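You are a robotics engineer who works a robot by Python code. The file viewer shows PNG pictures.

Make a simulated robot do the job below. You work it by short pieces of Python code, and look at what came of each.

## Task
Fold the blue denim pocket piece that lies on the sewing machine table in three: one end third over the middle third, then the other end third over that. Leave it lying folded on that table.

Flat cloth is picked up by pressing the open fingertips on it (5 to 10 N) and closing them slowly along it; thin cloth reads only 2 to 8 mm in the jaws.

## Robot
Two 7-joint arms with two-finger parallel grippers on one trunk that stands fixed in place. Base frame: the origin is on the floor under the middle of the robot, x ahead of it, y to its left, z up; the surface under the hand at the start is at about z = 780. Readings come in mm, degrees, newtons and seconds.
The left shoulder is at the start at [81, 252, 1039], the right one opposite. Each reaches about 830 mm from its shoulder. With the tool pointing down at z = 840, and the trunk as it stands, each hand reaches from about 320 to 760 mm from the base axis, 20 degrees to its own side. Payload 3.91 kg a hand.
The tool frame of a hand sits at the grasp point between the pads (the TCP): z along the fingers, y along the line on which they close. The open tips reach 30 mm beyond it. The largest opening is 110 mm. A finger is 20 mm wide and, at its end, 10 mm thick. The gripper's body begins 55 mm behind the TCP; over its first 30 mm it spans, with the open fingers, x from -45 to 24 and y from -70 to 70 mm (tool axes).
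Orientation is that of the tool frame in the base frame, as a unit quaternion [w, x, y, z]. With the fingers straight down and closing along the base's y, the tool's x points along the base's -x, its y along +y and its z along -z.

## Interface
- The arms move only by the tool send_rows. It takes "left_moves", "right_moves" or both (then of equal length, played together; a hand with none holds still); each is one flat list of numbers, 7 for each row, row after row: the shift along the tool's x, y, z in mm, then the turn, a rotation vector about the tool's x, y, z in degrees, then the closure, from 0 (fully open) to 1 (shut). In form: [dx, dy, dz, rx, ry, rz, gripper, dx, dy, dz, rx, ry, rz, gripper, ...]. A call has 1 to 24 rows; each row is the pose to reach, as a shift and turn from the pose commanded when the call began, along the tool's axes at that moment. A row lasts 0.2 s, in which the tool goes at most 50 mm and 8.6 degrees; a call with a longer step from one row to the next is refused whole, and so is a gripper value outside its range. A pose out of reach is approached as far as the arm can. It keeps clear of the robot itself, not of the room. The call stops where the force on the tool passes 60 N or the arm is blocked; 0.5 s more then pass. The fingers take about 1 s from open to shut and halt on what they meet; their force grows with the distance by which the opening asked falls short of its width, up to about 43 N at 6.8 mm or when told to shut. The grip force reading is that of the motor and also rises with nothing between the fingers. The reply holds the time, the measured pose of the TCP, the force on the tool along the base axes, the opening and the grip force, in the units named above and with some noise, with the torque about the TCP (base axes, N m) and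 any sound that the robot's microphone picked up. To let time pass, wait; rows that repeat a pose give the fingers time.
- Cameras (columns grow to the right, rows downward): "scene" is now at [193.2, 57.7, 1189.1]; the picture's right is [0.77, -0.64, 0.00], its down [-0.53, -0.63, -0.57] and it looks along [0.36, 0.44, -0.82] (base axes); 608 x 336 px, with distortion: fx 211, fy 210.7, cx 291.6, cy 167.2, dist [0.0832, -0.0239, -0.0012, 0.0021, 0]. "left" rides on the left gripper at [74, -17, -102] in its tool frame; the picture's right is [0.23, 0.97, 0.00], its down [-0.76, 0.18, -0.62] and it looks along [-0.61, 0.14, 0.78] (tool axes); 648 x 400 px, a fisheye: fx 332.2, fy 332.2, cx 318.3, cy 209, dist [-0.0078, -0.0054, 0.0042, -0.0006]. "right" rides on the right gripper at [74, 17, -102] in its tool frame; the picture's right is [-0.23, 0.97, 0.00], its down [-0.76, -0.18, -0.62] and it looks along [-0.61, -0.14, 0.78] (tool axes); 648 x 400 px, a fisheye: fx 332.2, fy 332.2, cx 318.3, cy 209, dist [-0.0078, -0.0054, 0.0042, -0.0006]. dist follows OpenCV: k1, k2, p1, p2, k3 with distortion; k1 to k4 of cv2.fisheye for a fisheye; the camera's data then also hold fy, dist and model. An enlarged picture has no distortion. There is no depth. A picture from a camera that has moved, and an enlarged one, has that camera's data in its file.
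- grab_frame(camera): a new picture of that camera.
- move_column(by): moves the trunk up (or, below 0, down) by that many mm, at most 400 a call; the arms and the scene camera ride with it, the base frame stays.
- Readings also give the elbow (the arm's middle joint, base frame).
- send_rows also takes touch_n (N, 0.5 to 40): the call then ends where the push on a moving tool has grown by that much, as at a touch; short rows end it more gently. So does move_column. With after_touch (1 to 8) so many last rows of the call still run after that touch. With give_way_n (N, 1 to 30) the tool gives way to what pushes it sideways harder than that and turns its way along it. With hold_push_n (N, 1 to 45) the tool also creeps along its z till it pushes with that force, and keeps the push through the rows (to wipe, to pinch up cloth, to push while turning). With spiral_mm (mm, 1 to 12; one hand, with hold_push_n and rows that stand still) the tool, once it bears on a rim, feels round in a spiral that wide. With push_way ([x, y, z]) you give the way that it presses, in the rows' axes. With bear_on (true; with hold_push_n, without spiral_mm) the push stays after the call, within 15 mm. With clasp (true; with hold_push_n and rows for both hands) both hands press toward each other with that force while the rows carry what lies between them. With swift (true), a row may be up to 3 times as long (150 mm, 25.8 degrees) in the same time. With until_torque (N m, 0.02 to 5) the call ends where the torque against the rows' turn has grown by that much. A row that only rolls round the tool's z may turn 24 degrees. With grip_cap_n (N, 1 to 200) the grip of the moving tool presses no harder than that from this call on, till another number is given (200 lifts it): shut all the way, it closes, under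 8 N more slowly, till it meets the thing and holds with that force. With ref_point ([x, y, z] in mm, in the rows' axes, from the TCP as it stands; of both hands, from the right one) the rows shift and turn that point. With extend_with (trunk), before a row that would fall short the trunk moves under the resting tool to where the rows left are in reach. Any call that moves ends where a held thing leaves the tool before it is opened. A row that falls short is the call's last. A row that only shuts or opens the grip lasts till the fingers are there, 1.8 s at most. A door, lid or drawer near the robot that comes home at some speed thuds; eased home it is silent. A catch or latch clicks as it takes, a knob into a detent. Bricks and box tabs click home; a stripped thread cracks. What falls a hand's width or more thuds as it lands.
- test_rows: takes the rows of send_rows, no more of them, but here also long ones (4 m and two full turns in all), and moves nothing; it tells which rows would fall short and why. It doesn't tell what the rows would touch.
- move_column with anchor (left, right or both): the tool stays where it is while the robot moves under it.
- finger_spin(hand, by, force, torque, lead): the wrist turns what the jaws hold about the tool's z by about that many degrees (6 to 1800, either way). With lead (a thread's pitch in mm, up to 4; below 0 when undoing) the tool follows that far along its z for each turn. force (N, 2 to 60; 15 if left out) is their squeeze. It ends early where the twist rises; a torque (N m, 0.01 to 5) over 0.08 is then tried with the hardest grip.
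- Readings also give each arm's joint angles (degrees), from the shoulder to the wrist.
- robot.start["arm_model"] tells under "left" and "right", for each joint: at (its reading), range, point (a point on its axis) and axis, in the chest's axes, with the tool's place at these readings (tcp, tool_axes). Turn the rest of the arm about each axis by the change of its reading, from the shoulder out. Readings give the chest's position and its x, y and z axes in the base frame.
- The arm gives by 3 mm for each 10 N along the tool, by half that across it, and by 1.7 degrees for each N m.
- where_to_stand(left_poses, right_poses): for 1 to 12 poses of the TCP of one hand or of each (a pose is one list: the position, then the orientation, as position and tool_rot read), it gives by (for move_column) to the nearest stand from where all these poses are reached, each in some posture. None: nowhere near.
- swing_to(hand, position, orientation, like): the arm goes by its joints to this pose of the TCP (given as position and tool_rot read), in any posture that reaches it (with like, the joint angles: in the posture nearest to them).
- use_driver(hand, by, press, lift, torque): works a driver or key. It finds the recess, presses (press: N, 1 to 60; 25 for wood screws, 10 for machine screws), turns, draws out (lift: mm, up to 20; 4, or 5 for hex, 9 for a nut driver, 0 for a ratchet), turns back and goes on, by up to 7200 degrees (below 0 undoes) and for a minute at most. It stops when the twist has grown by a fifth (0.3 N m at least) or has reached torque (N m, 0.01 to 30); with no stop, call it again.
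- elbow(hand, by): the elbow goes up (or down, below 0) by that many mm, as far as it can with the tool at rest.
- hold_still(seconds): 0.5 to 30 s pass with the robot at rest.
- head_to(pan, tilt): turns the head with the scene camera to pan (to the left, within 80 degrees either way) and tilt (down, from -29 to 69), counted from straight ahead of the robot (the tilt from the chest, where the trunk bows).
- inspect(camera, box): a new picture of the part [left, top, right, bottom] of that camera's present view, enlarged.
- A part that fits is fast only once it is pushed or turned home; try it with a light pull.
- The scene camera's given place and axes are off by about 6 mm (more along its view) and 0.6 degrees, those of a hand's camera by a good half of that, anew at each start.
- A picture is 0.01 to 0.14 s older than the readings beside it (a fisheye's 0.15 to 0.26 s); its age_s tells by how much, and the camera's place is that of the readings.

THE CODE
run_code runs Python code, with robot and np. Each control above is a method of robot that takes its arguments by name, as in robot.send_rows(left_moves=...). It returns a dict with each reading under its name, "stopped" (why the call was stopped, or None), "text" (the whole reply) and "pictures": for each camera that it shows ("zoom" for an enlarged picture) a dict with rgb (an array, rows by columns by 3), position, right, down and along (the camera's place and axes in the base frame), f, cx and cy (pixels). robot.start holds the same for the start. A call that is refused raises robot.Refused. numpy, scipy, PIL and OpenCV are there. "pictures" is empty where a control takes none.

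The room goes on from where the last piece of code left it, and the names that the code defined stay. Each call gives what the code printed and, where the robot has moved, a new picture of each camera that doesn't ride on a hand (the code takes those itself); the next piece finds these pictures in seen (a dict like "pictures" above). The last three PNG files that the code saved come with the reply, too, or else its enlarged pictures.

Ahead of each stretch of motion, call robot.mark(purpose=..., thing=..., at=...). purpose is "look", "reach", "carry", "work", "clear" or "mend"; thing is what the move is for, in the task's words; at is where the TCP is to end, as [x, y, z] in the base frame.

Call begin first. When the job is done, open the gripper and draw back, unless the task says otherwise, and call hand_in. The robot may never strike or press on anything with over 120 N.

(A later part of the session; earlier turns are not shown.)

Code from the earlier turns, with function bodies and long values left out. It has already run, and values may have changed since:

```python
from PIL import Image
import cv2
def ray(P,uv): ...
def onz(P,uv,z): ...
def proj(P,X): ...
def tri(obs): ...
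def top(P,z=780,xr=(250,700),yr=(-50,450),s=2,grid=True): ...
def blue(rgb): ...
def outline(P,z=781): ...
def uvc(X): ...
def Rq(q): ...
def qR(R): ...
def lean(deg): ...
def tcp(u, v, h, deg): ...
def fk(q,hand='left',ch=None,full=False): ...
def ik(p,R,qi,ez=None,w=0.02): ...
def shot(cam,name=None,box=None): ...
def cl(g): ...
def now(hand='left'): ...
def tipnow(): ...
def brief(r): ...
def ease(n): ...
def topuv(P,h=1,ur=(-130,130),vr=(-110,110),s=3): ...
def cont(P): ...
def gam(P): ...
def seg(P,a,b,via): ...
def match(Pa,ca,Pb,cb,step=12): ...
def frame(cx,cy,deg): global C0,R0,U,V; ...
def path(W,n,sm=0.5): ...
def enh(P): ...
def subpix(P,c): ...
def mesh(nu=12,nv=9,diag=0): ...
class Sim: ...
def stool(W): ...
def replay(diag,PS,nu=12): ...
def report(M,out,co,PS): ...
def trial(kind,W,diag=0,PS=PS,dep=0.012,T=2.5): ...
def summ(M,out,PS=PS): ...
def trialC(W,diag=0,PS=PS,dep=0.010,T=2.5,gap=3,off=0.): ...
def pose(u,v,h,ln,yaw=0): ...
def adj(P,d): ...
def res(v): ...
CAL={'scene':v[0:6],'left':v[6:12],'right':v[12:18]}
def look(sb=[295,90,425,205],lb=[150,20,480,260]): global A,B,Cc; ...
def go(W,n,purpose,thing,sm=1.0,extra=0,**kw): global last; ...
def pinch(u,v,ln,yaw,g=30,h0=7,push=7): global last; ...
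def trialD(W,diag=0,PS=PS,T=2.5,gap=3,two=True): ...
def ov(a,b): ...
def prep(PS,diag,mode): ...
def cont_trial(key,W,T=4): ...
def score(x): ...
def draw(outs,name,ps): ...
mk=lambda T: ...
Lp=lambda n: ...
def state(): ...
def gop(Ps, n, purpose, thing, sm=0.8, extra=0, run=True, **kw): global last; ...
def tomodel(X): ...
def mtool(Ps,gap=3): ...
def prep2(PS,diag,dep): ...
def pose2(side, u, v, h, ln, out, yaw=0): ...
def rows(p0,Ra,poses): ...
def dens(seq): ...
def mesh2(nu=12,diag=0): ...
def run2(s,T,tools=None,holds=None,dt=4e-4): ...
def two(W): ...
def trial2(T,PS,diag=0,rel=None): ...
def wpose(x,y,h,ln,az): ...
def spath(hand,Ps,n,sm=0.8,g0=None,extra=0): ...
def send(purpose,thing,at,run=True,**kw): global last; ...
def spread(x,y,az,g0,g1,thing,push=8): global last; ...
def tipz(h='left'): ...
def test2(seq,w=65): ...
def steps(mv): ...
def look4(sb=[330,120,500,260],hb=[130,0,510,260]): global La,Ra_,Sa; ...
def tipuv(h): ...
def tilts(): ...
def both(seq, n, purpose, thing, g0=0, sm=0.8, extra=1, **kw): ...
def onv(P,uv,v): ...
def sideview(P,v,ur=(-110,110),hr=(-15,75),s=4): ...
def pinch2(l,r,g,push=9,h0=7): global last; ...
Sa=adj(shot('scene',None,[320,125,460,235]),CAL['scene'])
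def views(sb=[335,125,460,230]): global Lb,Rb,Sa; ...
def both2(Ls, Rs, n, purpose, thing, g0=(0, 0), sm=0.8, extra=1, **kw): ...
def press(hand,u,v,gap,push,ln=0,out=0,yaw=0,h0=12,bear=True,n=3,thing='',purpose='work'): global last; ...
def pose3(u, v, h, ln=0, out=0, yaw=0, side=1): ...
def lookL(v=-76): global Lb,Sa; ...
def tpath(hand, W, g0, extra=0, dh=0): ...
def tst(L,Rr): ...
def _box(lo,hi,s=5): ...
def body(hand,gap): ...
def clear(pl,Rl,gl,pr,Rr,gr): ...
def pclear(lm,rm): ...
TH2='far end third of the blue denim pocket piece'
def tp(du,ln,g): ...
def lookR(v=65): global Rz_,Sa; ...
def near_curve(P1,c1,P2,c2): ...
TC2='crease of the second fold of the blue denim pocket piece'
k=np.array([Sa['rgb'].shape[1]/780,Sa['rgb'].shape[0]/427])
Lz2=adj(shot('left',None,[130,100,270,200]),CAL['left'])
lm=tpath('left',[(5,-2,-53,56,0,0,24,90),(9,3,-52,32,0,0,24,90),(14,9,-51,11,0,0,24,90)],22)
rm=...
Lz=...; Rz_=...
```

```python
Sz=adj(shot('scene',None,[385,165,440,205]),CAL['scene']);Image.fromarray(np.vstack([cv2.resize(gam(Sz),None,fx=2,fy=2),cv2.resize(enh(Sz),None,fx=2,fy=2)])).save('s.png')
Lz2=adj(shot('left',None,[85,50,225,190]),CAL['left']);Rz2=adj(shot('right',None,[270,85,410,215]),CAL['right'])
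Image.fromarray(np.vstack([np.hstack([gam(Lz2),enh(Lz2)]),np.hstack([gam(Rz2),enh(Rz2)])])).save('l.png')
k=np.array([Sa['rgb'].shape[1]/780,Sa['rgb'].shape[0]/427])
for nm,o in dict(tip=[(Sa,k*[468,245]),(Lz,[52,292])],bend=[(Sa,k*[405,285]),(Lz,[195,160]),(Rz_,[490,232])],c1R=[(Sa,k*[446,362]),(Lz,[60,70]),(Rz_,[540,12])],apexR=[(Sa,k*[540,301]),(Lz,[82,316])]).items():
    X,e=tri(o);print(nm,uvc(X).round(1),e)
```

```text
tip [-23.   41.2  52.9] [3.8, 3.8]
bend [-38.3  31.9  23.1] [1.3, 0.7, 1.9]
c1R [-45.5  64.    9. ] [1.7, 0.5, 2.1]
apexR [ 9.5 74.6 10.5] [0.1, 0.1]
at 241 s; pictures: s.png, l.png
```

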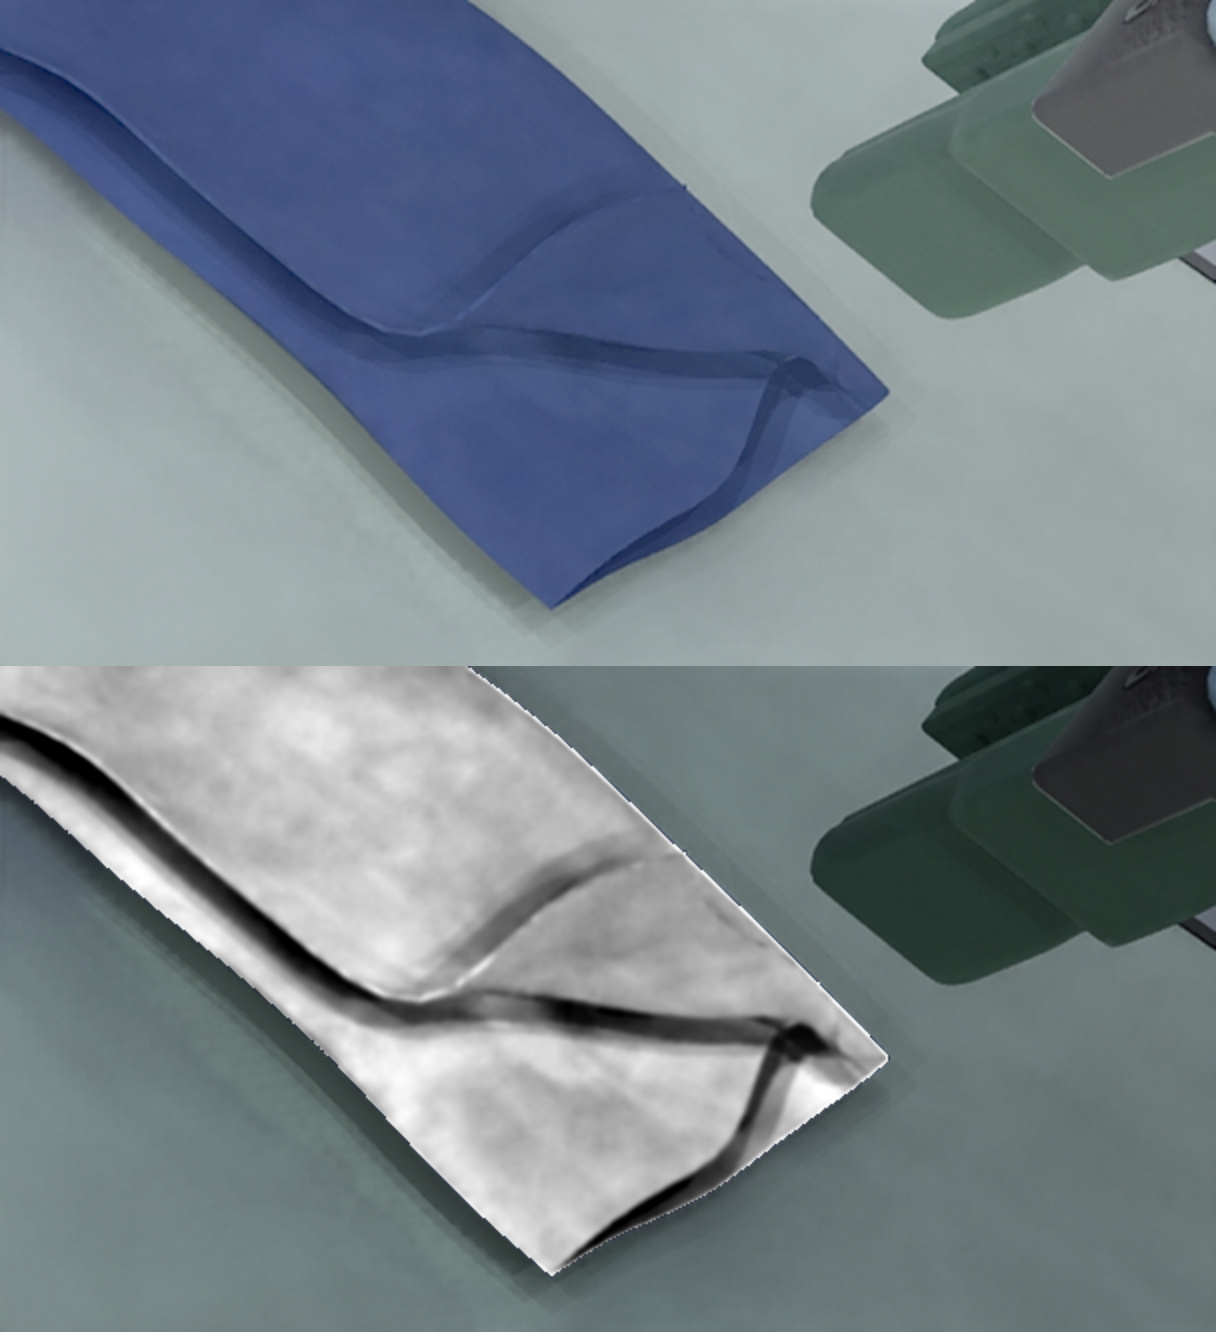

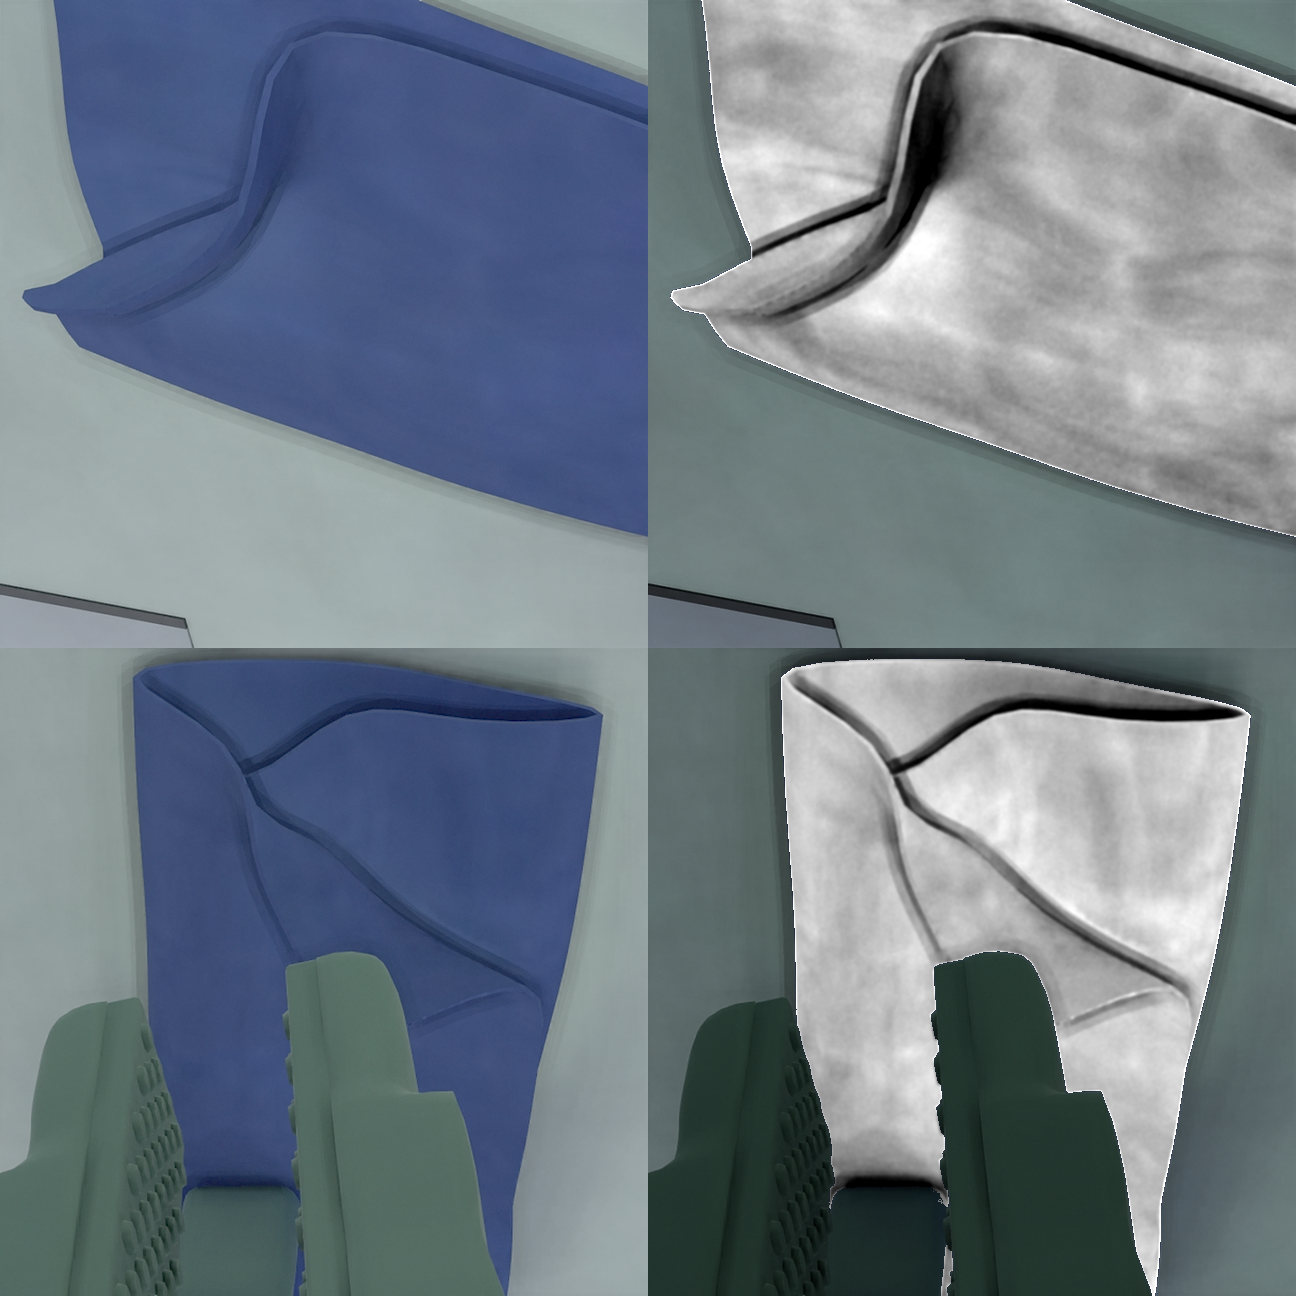

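```python
TF2='upturned corner of the second flap of the blue denim pocket piece'
for o,ln in((24,-10),(28,-12),(28,-18),(32,-14)):
    rm=tpath('right',[(4,9,38,62,ln*.8,o-5,3,5),(8,9,22,46,ln,o,0,5),(12,0,19,22,ln,o,0,5),(16,-11,31,14,ln,o-5,0,5),(22,-27,50,10,-12,12,0,5)],14,extra=1)
    print(o,ln,steps(rm),pclear(None,rm),robot.test_rows(right_moves=rm)['text'])
```

```text
24 -10 (np.float64(7.7), np.float64(2.1)) [29.9, 27.4, 21.7, 16.9, 13.6, 10.0, 8.7, 8.9, 4.0, 0.6, 1.2, 1.4, 0.5, 1.1, 1.3, 2.0, 2.8, 4.4, 7.9, 11.7, 14.6, 15.7, 15.7] every row is in reach
28 -12 (np.float64(7.4), np.float64(3.5)) [30.5, 27.9, 22.6, 18.1, 15.1, 12.3, 10.7, 11.7, 6.5, 2.1, 1.6, 1.2, 2.1, 1.8, 3.1, 2.5, 4.3, 7.5, 10.2, 12.9, 14.9, 15.7, 15.7] every row is in reach
28 -18 (np.float64(7.4), np.float64(4.1)) [30.5, 27.8, 22.4, 17.9, 14.8, 12.4, 10.3, 11.2, 6.8, 2.1, 1.4, 2.6, 2.0, 5.4, 7.7, 10.5, 12.8, 14.3, 15.0, 15.4, 15.6, 15.7, 15.7] every row is in reach
32 -14 (np.float64(7.4), np.float64(4.9)) [31.2, 28.4, 23.5, 19.3, 16.4, 14.7, 12.8, 13.7, 11.0, 8.0, 6.6, 6.8, 6.4, 8.0, 8.8, 9.9, 11.0, 12.1, 13.1, 14.2, 15.2, 15.7, 15.7] every row is in reach
at 241 s; pictures: scene
```

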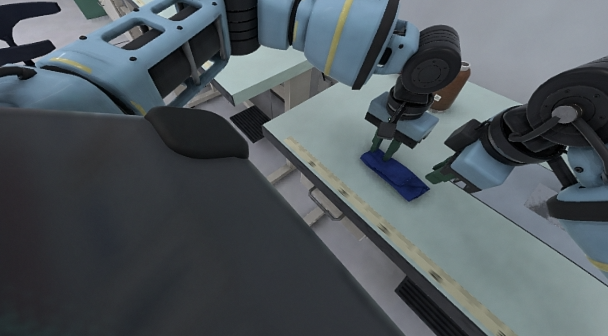

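```python
rm=tpath('right',[(4,13,44,61,-9,20,3,5),(8,16,32,44,-12,26,0,5),(12,6,30,21,-14,27,0,5),(16,-9,38,13,-14,21,0,5),(22,-27,51,10,-12,12,0,5)],14,extra=2)
print(steps(rm),pclear(None,rm))
if min(pclear(None,rm))>8 and send('mend',TF2,pose2(1,-27,51,10,-12,12,5)[0],right_moves=rm):
    tilts();lookR(68)
    Rz_=adj(shot('right',None,[230,80,430,230]),CAL['right']);Lz=adj(shot('left',None,[80,20,400,260]),CAL['left'])
    Image.fromarray(np.vstack([np.hstack([gam(Rz_),enh(Rz_)]),np.hstack([gam(Lz),enh(Lz)])])).save('l.png')
```

```text
(np.float64(7.4), np.float64(2.5)) [30.2, 29.7, 26.1, 23.2, 21.2, 19.3, 17.4, 13.8, 11.0, 8.9, 8.6, 8.9, 8.2, 7.8, 7.1, 6.4, 7.6, 9.4, 11.6, 13.8, 15.3, 15.9, 15.9, 15.9]
at 241 s; pictures: none, as the robot has not moved
```

```python
rm=tpath('right',[(4,13,44,61,-9,20,3,5),(8,16,33,44,-12,27,0,5),(12,6,31,21,-15,28,0,5),(16,-9,39,13,-16,24,0,5),(22,-27,51,10,-12,12,0,5)],14,extra=2)
print(steps(rm),pclear(None,rm))
if min(pclear(None,rm))>8 and send('mend',TF2,pose2(1,-27,51,10,-12,12,5)[0],right_moves=rm):
    tilts();lookR(68)
    Rz_=adj(shot('right',None,[230,80,430,230]),CAL['right']);Lz=adj(shot('left',None,[80,20,400,260]),CAL['left'])
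    Image.fromarray(np.vstack([np.hstack([gam(Rz_),enh(Rz_)]),np.hstack([gam(Lz),enh(Lz)])])).save('l.png')
```

```text
(np.float64(7.4), np.float64(2.9)) [30.2, 29.6, 26.0, 23.2, 21.6, 20.2, 19.1, 16.1, 13.6, 11.5, 11.2, 11.3, 11.7, 12.0, 12.2, 13.2, 14.1, 14.6, 14.9, 15.3, 15.7, 15.9, 15.9, 15.9]
None 245.8
left tip [553.7 165.9 784.9] F [-1.8, 1.9, 22.9] gap 23.5 0.1 [125.9, 34.7, -98.8, 94.3, 91.4, -81.1, 59.2]
right tip [515.   66.4 789.7] F [-0.3, -0.3, -1.0] gap 0.0 33.5 [98.1, 6.2, -66.6, 94.4, -124.3, 96.1, 159.5]
left [ 10.5 -50.    4.9] y tilt -1.15 x tilt -0.57 F [-1.8, 1.9, 22.9] M [-0.39, 0.04, -0.04] 23.5
right [-28.2  49.5   9.7] y tilt -12.73 x tilt -10.42 F [-0.3, -0.3, -1.0] M [0.03, 0.02, -0.01] 0.0
at 246 s; pictures: scene, t.png, a.png, l.png
```

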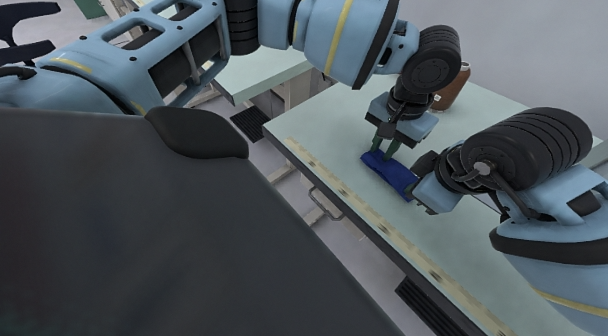

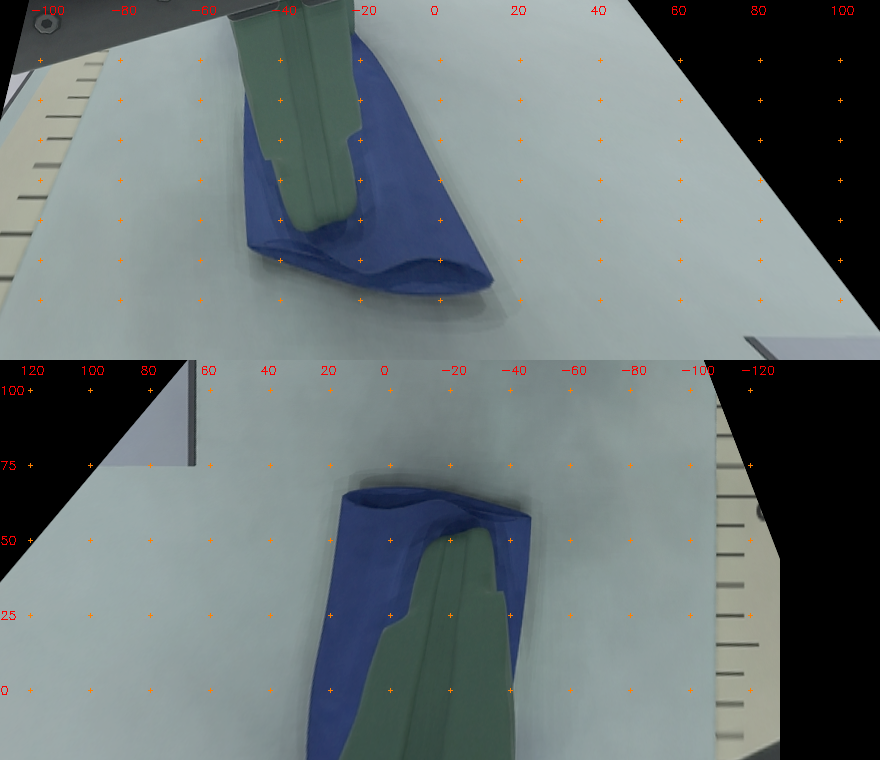

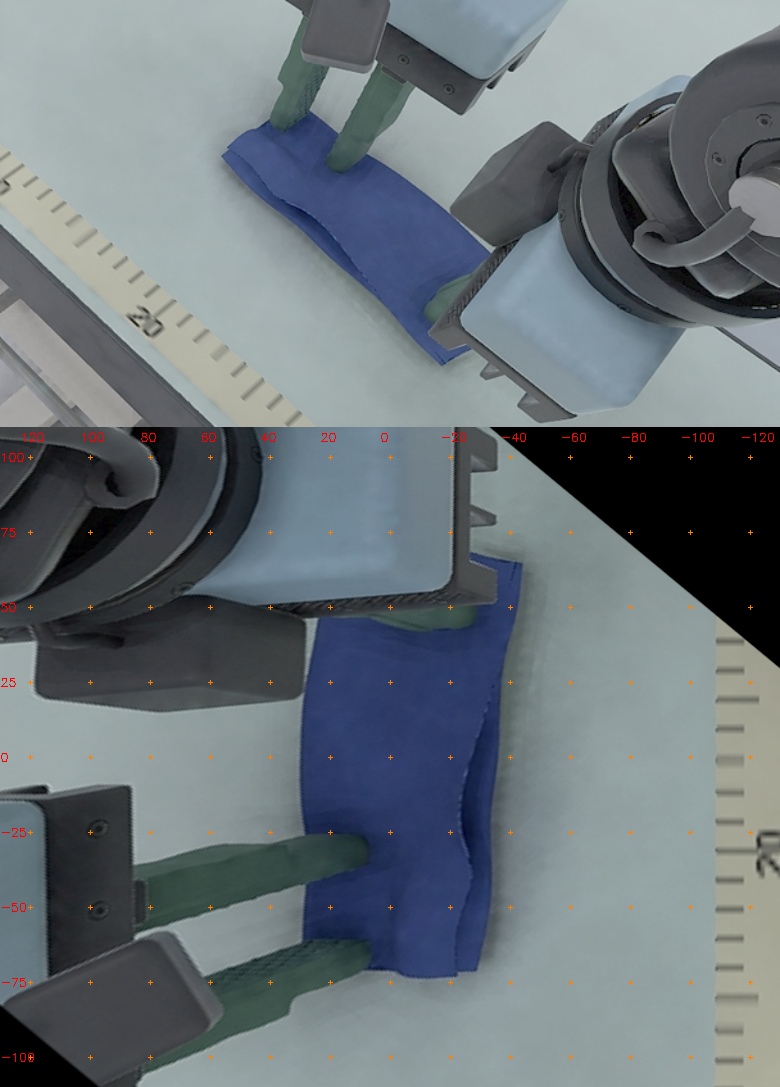

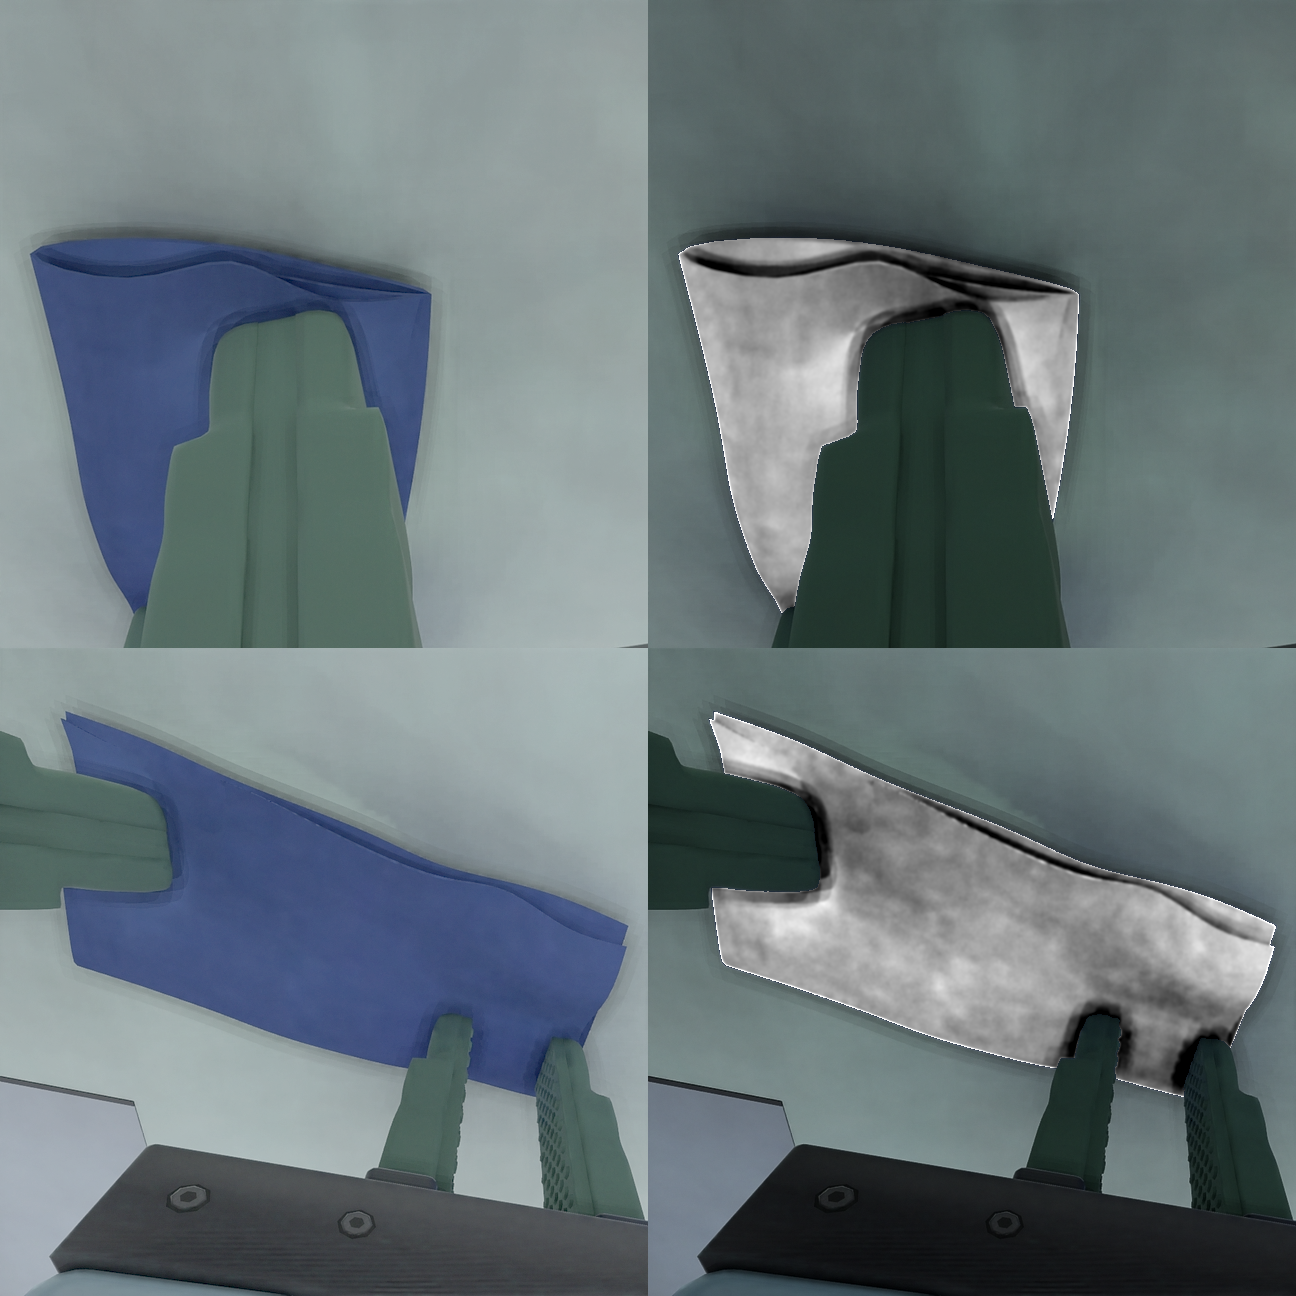

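```python
press('right',-26,48,0,16,ln=-10,out=11,yaw=5,h0=8,n=5,bear=False,thing=TF2,purpose='mend')
rm=tpath('right',[(3,-24,49,16,-9,12,0,5),(7,-6,55,23,-4,15,0,3),(11,4,56,12,0,16,0,2)],0,dh=8)
print(steps(rm),pclear(None,rm))
if min(pclear(None,rm))>8 and send('work',TC2,pose2(1,4,56,4,0,16,2)[0],right_moves=rm):
    press('right',4,55,0,18,out=16,yaw=2,h0=10,n=5,bear=False,thing=TC2)
    tilts();lookR(68)
    Rz_=adj(shot('right',None,[230,80,430,230]),CAL['right']);Lz=adj(shot('left',None,[80,20,400,260]),CAL['left'])
    Image.fromarray(np.vstack([np.hstack([gam(Rz_),enh(Rz_)]),np.hstack([gam(Lz),enh(Lz)])])).save('l.png')
```

```text
right touch [-25.   49.4   5.8] [0.5, -1.1, 16.9] [-0.11, 0.05, 0.0]
(np.float64(8.2), np.float64(2.0)) [9.8, 8.4, 7.1, 5.0, 7.8, 12.0, 14.1, 15.1, 16.1, 16.6, 16.8]
at 248 s; pictures: scene
```

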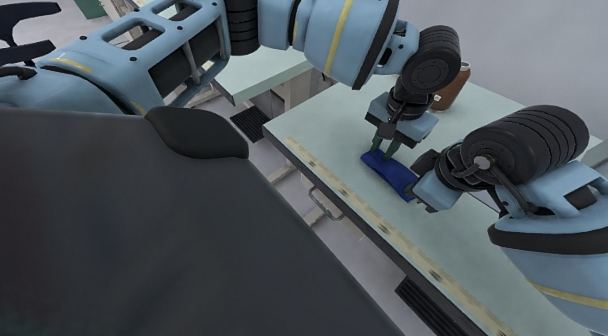

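```python
rm=tpath('right',[(3,-24,51,17,-10,15,0,5),(7,-6,56,24,-5,17,0,3),(11,4,56,12,0,16,0,2)],0,dh=8)
print(steps(rm),pclear(None,rm))
if min(pclear(None,rm))>8 and send('work',TC2,pose2(1,4,56,4,0,16,2)[0],right_moves=rm):
    press('right',4,55,0,18,out=16,yaw=2,h0=10,n=5,bear=False,thing=TC2)
    tilts();lookR(68)
    Rz_=adj(shot('right',None,[230,80,430,230]),CAL['right']);Lz=adj(shot('left',None,[80,20,400,260]),CAL['left'])
    Image.fromarray(np.vstack([np.hstack([gam(Rz_),enh(Rz_)]),np.hstack([gam(Lz),enh(Lz)])])).save('l.png')
```

```text
(np.float64(8.6), np.float64(2.0)) [10.3, 11.4, 12.7, 12.9, 15.1, 17.4, 18.4, 18.2, 17.6, 17.0, 16.8]
None 250.9
left tip [553.6 165.9 784.9] F [-2.7, 1.6, 21.4] gap 23.5 0.1 [125.9, 34.7, -98.8, 94.3, 91.4, -81.1, 59.2]
right tip [547.3  59.6 792.3] F [-0.3, 0.4, -0.7] gap 0.0 33.7 [99.2, 3.9, -60.1, 78.8, -114.0, 96.1, 152.4]
right touch [ 3.9 55.4  5.1] [0.0, -1.5, 20.2] [-0.07, -0.01, 0.0]
left [ 10.2 -50.    5. ] y tilt -1.15 x tilt -0.69 F [-0.9, 1.3, 20.9] M [-0.41, -0.01, -0.01] 23.5
right [ 3.9 55.4  5.1] y tilt -0.93 x tilt -16.19 F [0.0, -1.5, 20.2] M [-0.07, -0.01, 0.0] 0.0
at 253 s; pictures: scene, t.png, a.png, l.png
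```

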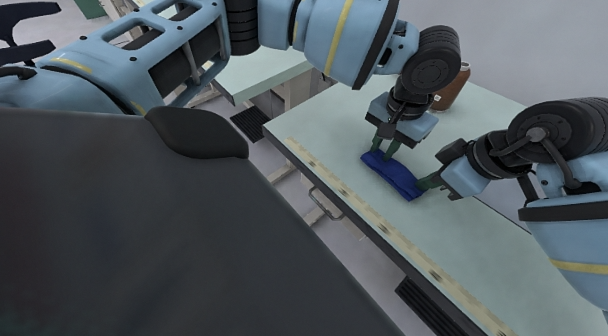

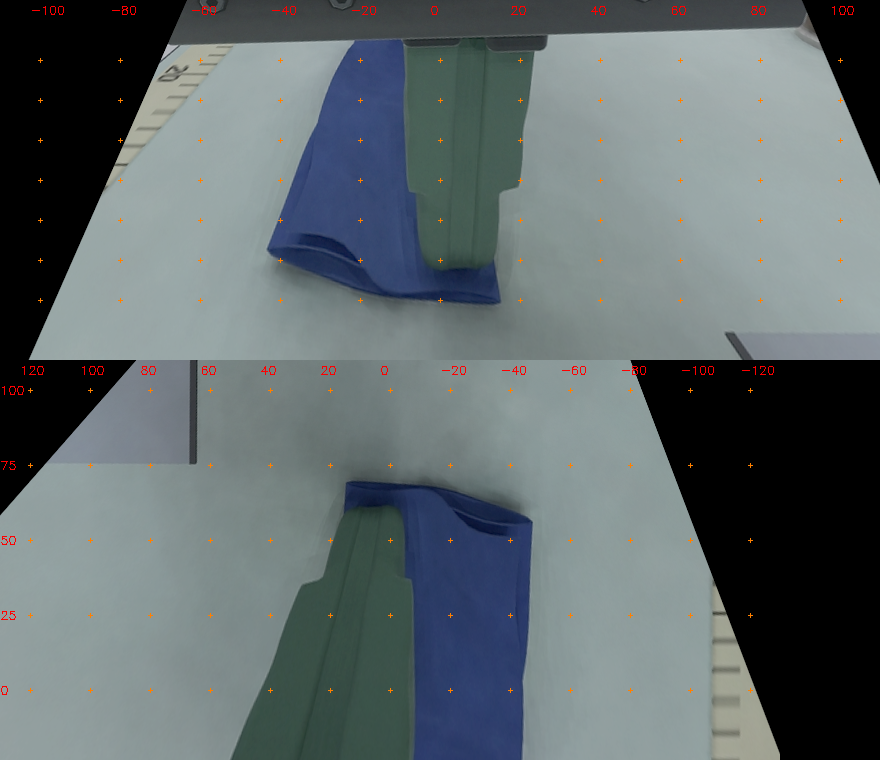

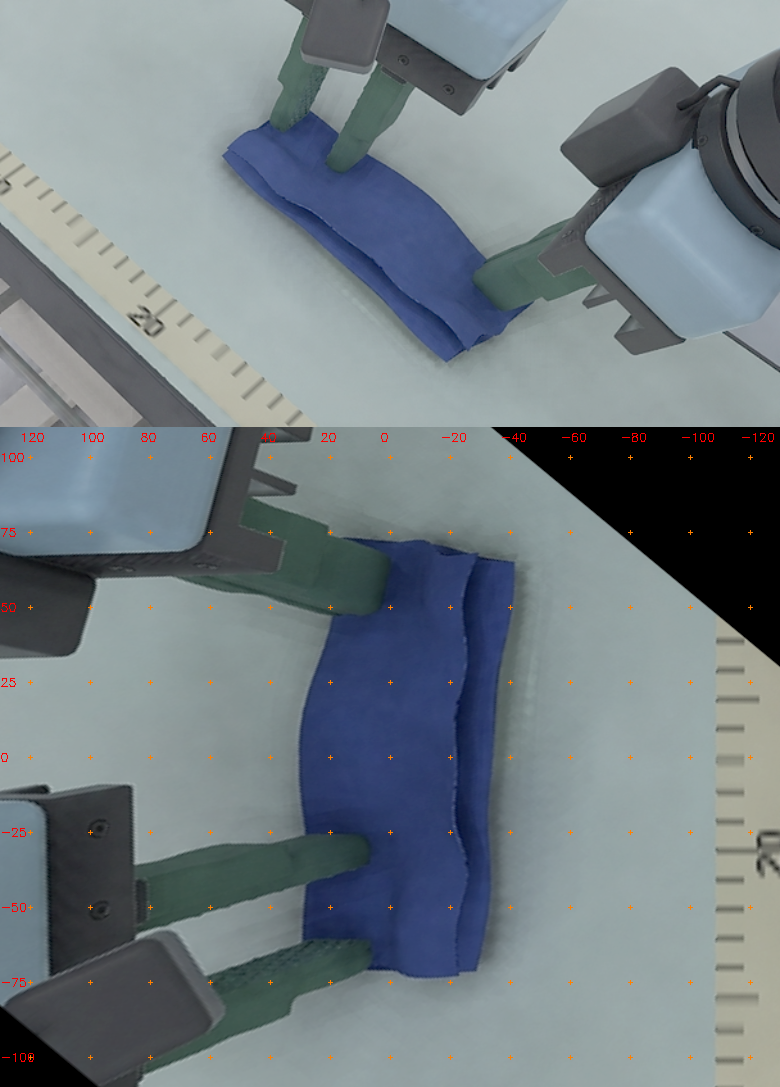

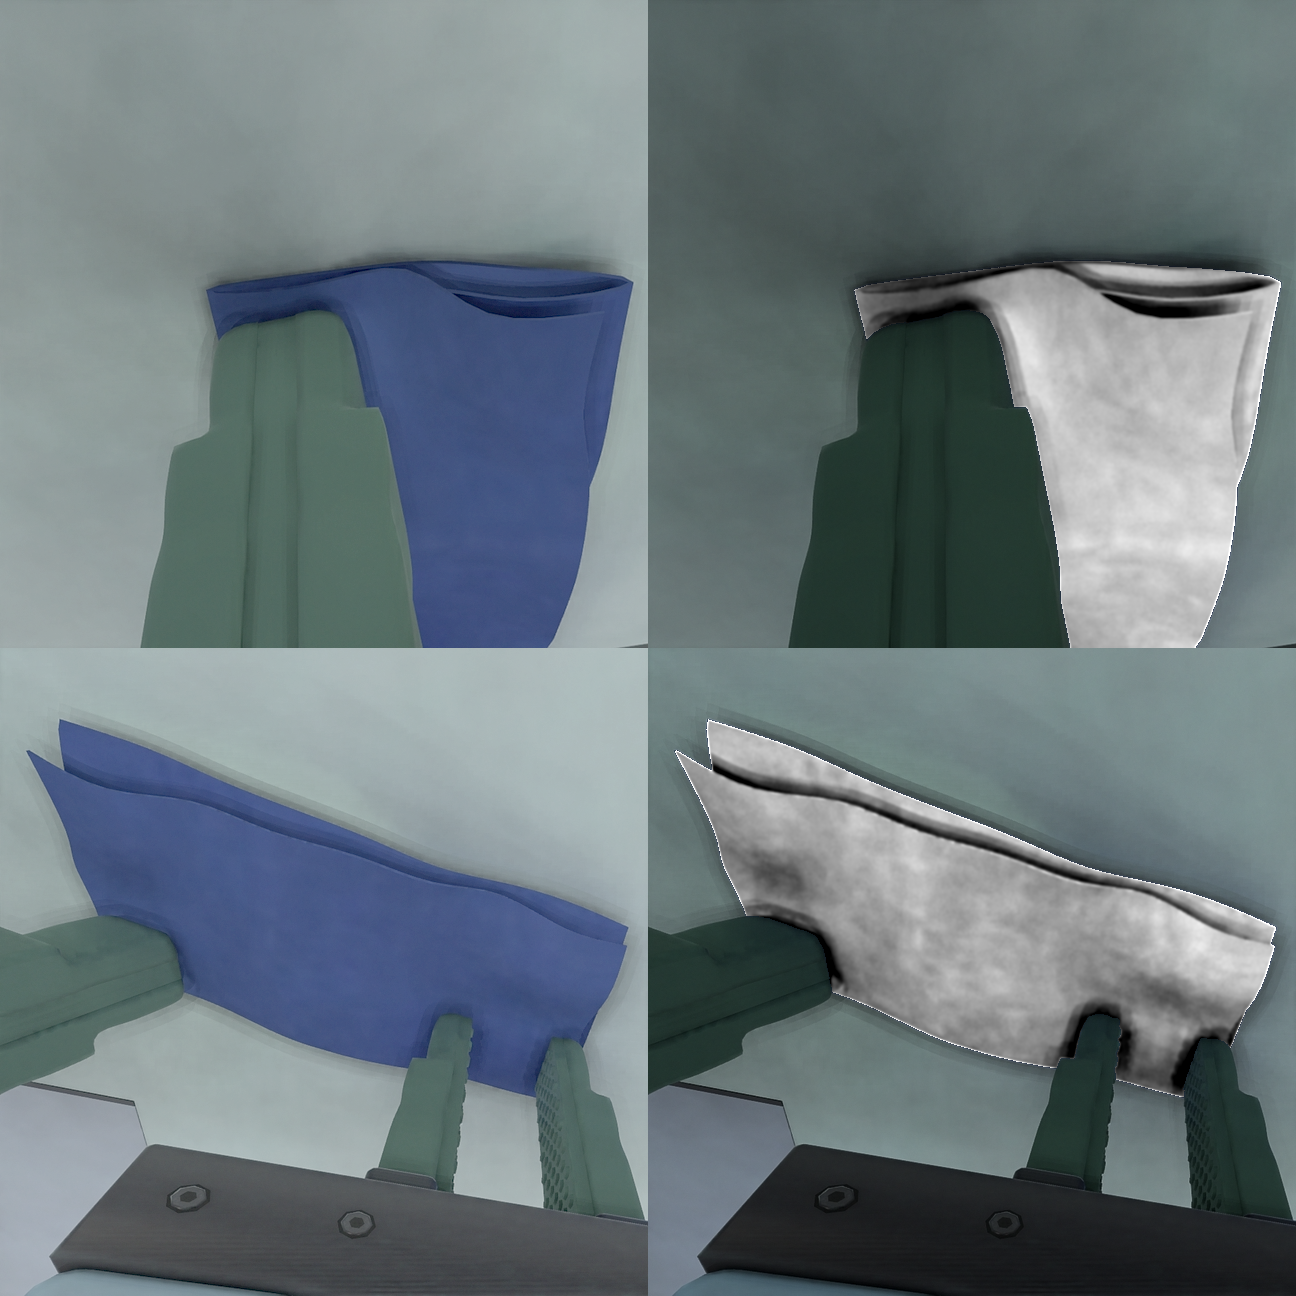

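```python
rm=tpath('right',[(3,4,57,20,0,16,0,2),(8,0,100,44,0,17,35,2),(14,-6,135,60,0,18,75,2)],0,extra=2,dh=9)
lm=tpath('left',[(4,9,-50,22,0,0,24,90),(8,6,-36,34,0,0,24,90),(14,5,6,33,0,0,24,90)],24,extra=2,dh=11)
print(steps(lm),steps(rm),pclear(lm,rm))
if min(pclear(lm,rm))>8 and send('work',TC2,pose2(-1,9,8,4,0,0,90)[0],left_moves=lm,right_moves=rm):
    tilts();lookR(68)
    Rz_=adj(shot('right',None,[230,120,430,270]),CAL['right']);Lz=adj(shot('left',None,[160,40,480,260]),CAL['left'])
    Image.fromarray(np.vstack([np.hstack([gam(Rz_),enh(Rz_)]),np.hstack([gam(Lz),enh(Lz)])])).save('l.png')
```

```text
(np.float64(9.5), np.float64(0.5)) (np.float64(12.0), np.float64(0.3)) [16.3, 15.9, 15.9, 19.6, 27.2, 35.0, 41.8, 46.2, 47.7, 47.3, 45.7, 43.5, 41.7, 40.9, 40.9, 40.9]
None 257.9
left tip [547.4 109.5 812. ] F [-1.5, 0.7, -0.1] gap 23.5 0.1 [128.3, 26.0, -97.5, 91.0, 94.3, -85.3, 64.4]
right tip [537.3 -18.2 840.2] F [-0.2, -0.4, -0.7] gap 74.8 0.1 [99.2, 15.5, -53.6, 91.8, -106.9, 102.2, 153.5]
left [ 4.2  6.4 32. ] y tilt 0.8 x tilt 0.57 F [-1.5, 0.7, -0.1] M [0.02, 0.02, 0.0] 23.5
right [ -5.8 134.1  60.2] y tilt 0.1 x tilt -17.22 F [-0.2, -0.4, -0.7] M [-0.03, 0.0, 0.01] 74.8
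at 258 s; pictures: scene, t.png, a.png, l.png
```

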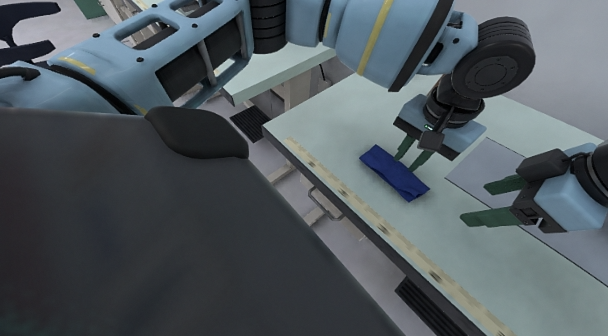

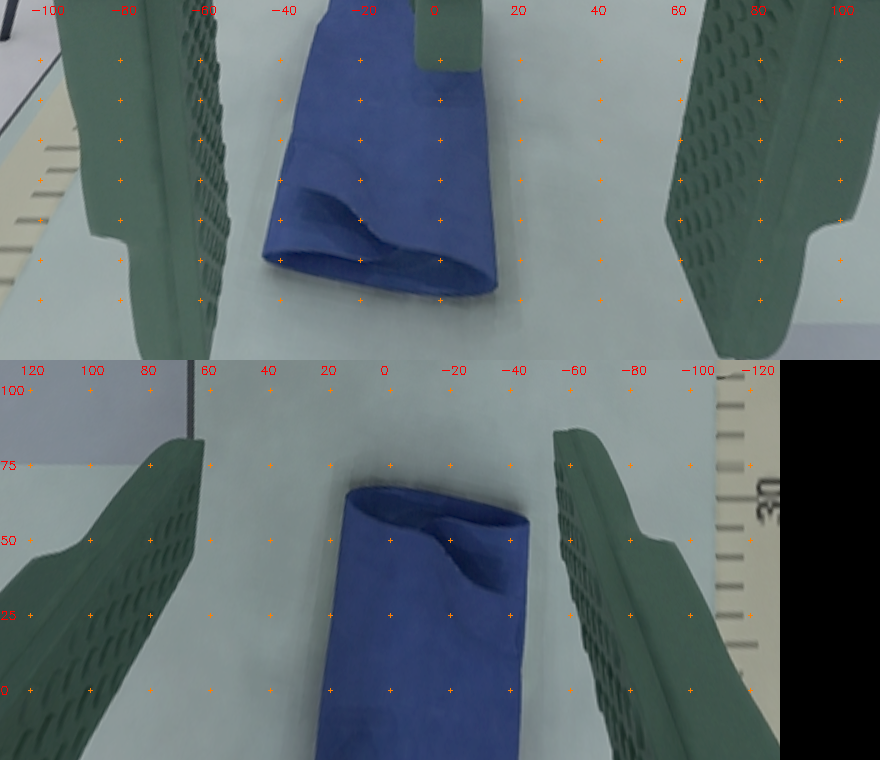

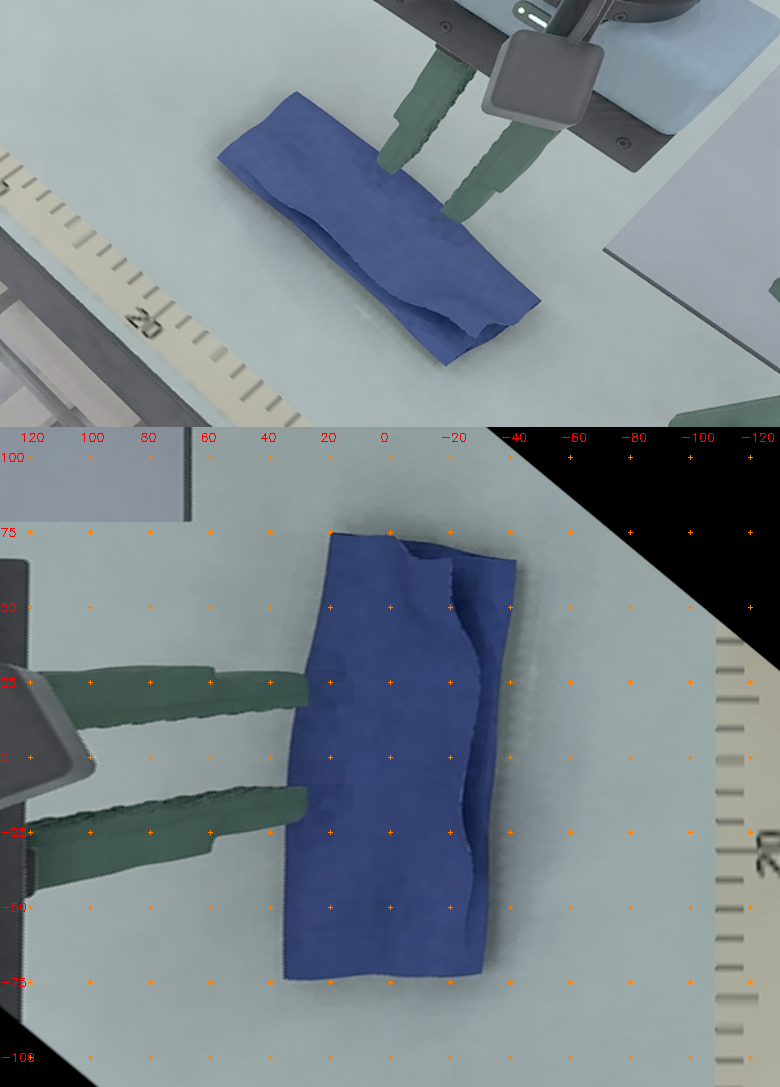

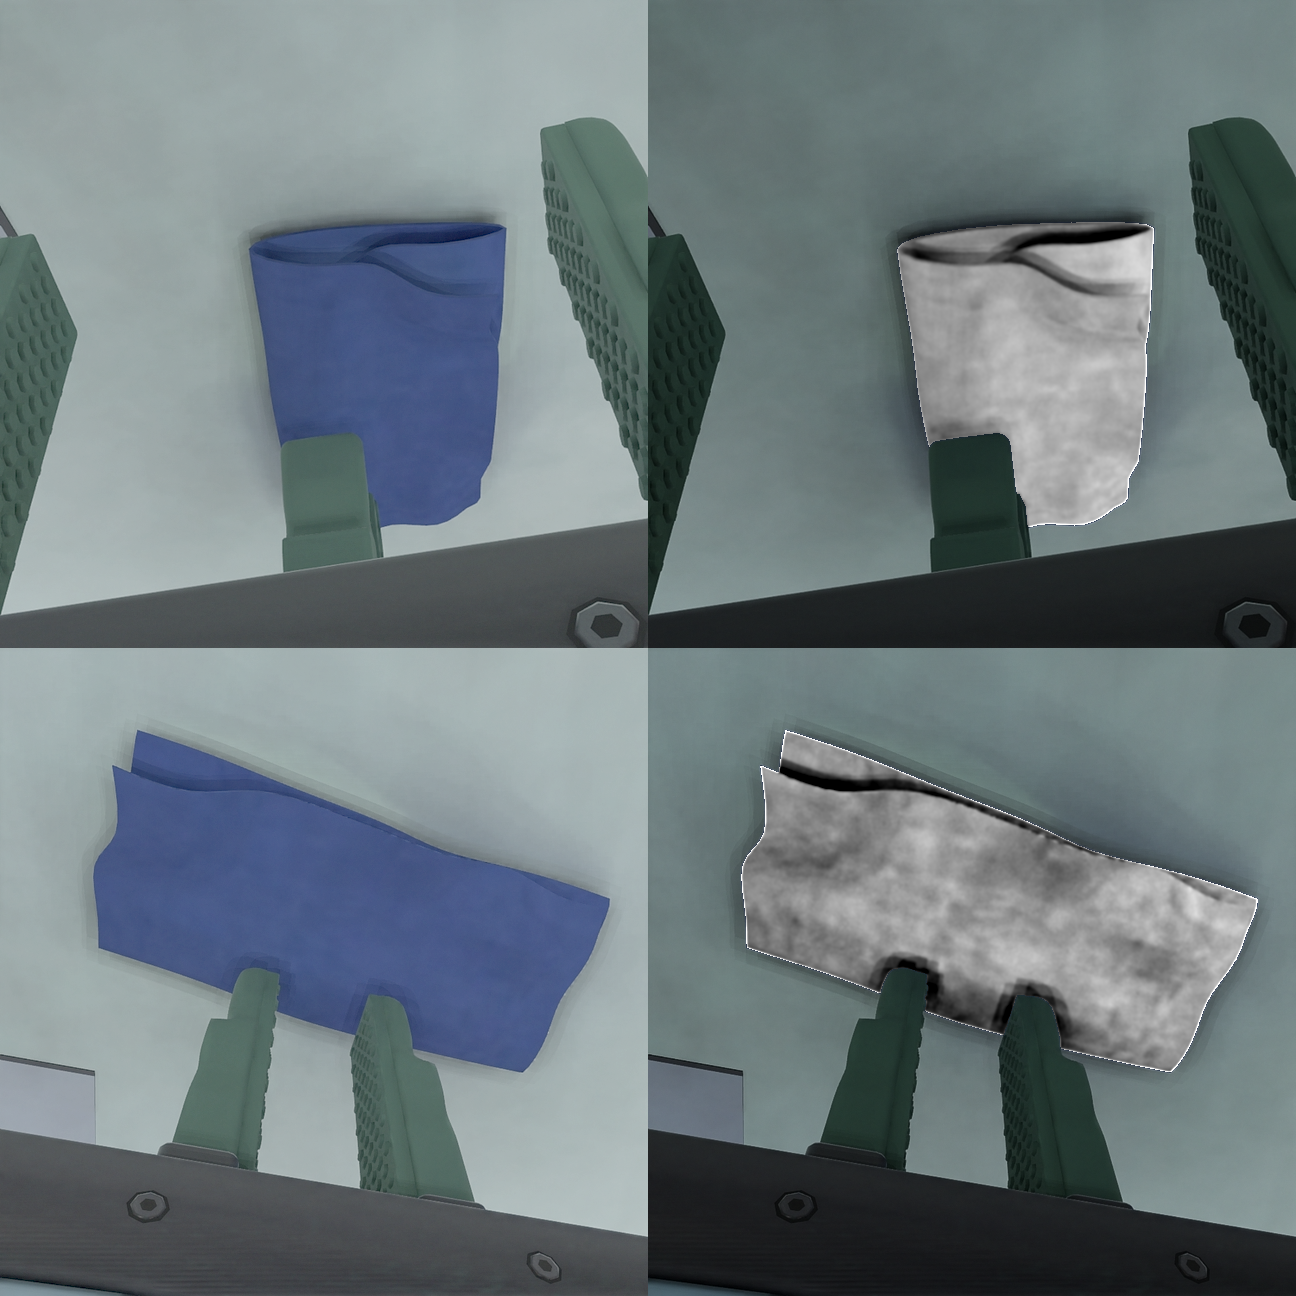

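```python
lm=tpath('left',[(6,9,8,11,0,0,26,86)],24)
send('work',TC2,pose2(-1,9,8,4,0,0,86)[0],left_moves=lm)
press('left',9,8,26,24,yaw=86,h0=8,n=7,bear=False,thing=TC2)
tilts()
Image.fromarray(gam(shot('left',None,[160,40,480,260]))).save('p.png')
lm=tpath('left',[(4,9,8,24,0,0,26,86),(9,2,4,48,0,0,26,86)],26,extra=2,dh=11)
send('clear',TC2,pose2(-1,2,4,48,0,0,86)[0],left_moves=lm)
def lookF():
    global Rz_,Lz,Sa,Sz
    Rz_=adj(shot('right',None,[270,130,420,270]),CAL['right']);Lz=adj(shot('left',None,[160,40,480,260]),CAL['left'])
    Image.fromarray(np.vstack([np.hstack([gam(Rz_),enh(Rz_)]),np.hstack([gam(Lz),enh(Lz)])])).save('l.png')
    Image.fromarray(sideview(Rz_,68,ur=(-70,50),hr=(-10,60),s=7)).save('t.png')
    Sz=adj(shot('scene',None,[352,140,438,206]),CAL['scene']);Image.fromarray(cv2.resize(gam(Sz),None,fx=2,fy=2)).save('s.png')
lookF()
```

```text
None 259.7
left tip [552.8 109.4 790.5] F [0.5, -0.3, -0.9] gap 24.2 0.0 [126.0, 25.7, -98.1, 90.3, 92.0, -83.2, 60.2]
right tip [537.2 -18.1 840.2] F [0.1, -0.2, -0.4] gap 74.8 0.0 [99.2, 15.4, -53.6, 91.8, -106.9, 102.2, 153.5]
left touch [9.6 8.8 5.4] [-2.4, 3.1, 25.1] [0.22, 0.13, 0.0]
left [9.6 8.8 5.4] y tilt 0.23 x tilt -0.11 F [-2.4, 3.1, 25.1] M [0.22, 0.13, 0.0] 25.6
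right [ -6.7 132.5  61.2] y tilt 0.12 x tilt -17.23 F [0.2, -0.1, 0.5] M [-0.01, -0.02, 0.01] 74.8
None 265.2
left tip [544.9 113.4 827.1] F [0.0, -0.5, 0.0] gap 25.6 0.0 [128.1, 27.5, -94.8, 92.8, 94.1, -87.0, 61.0]
right tip [536.4 -18.7 840.6] F [0.6, 0.1, -0.2] gap 74.8 0.0 [99.2, 15.4, -53.6, 91.8, -106.9, 102.2, 153.5]
at 265 s; pictures: scene, l.png, t.png, s.png
```

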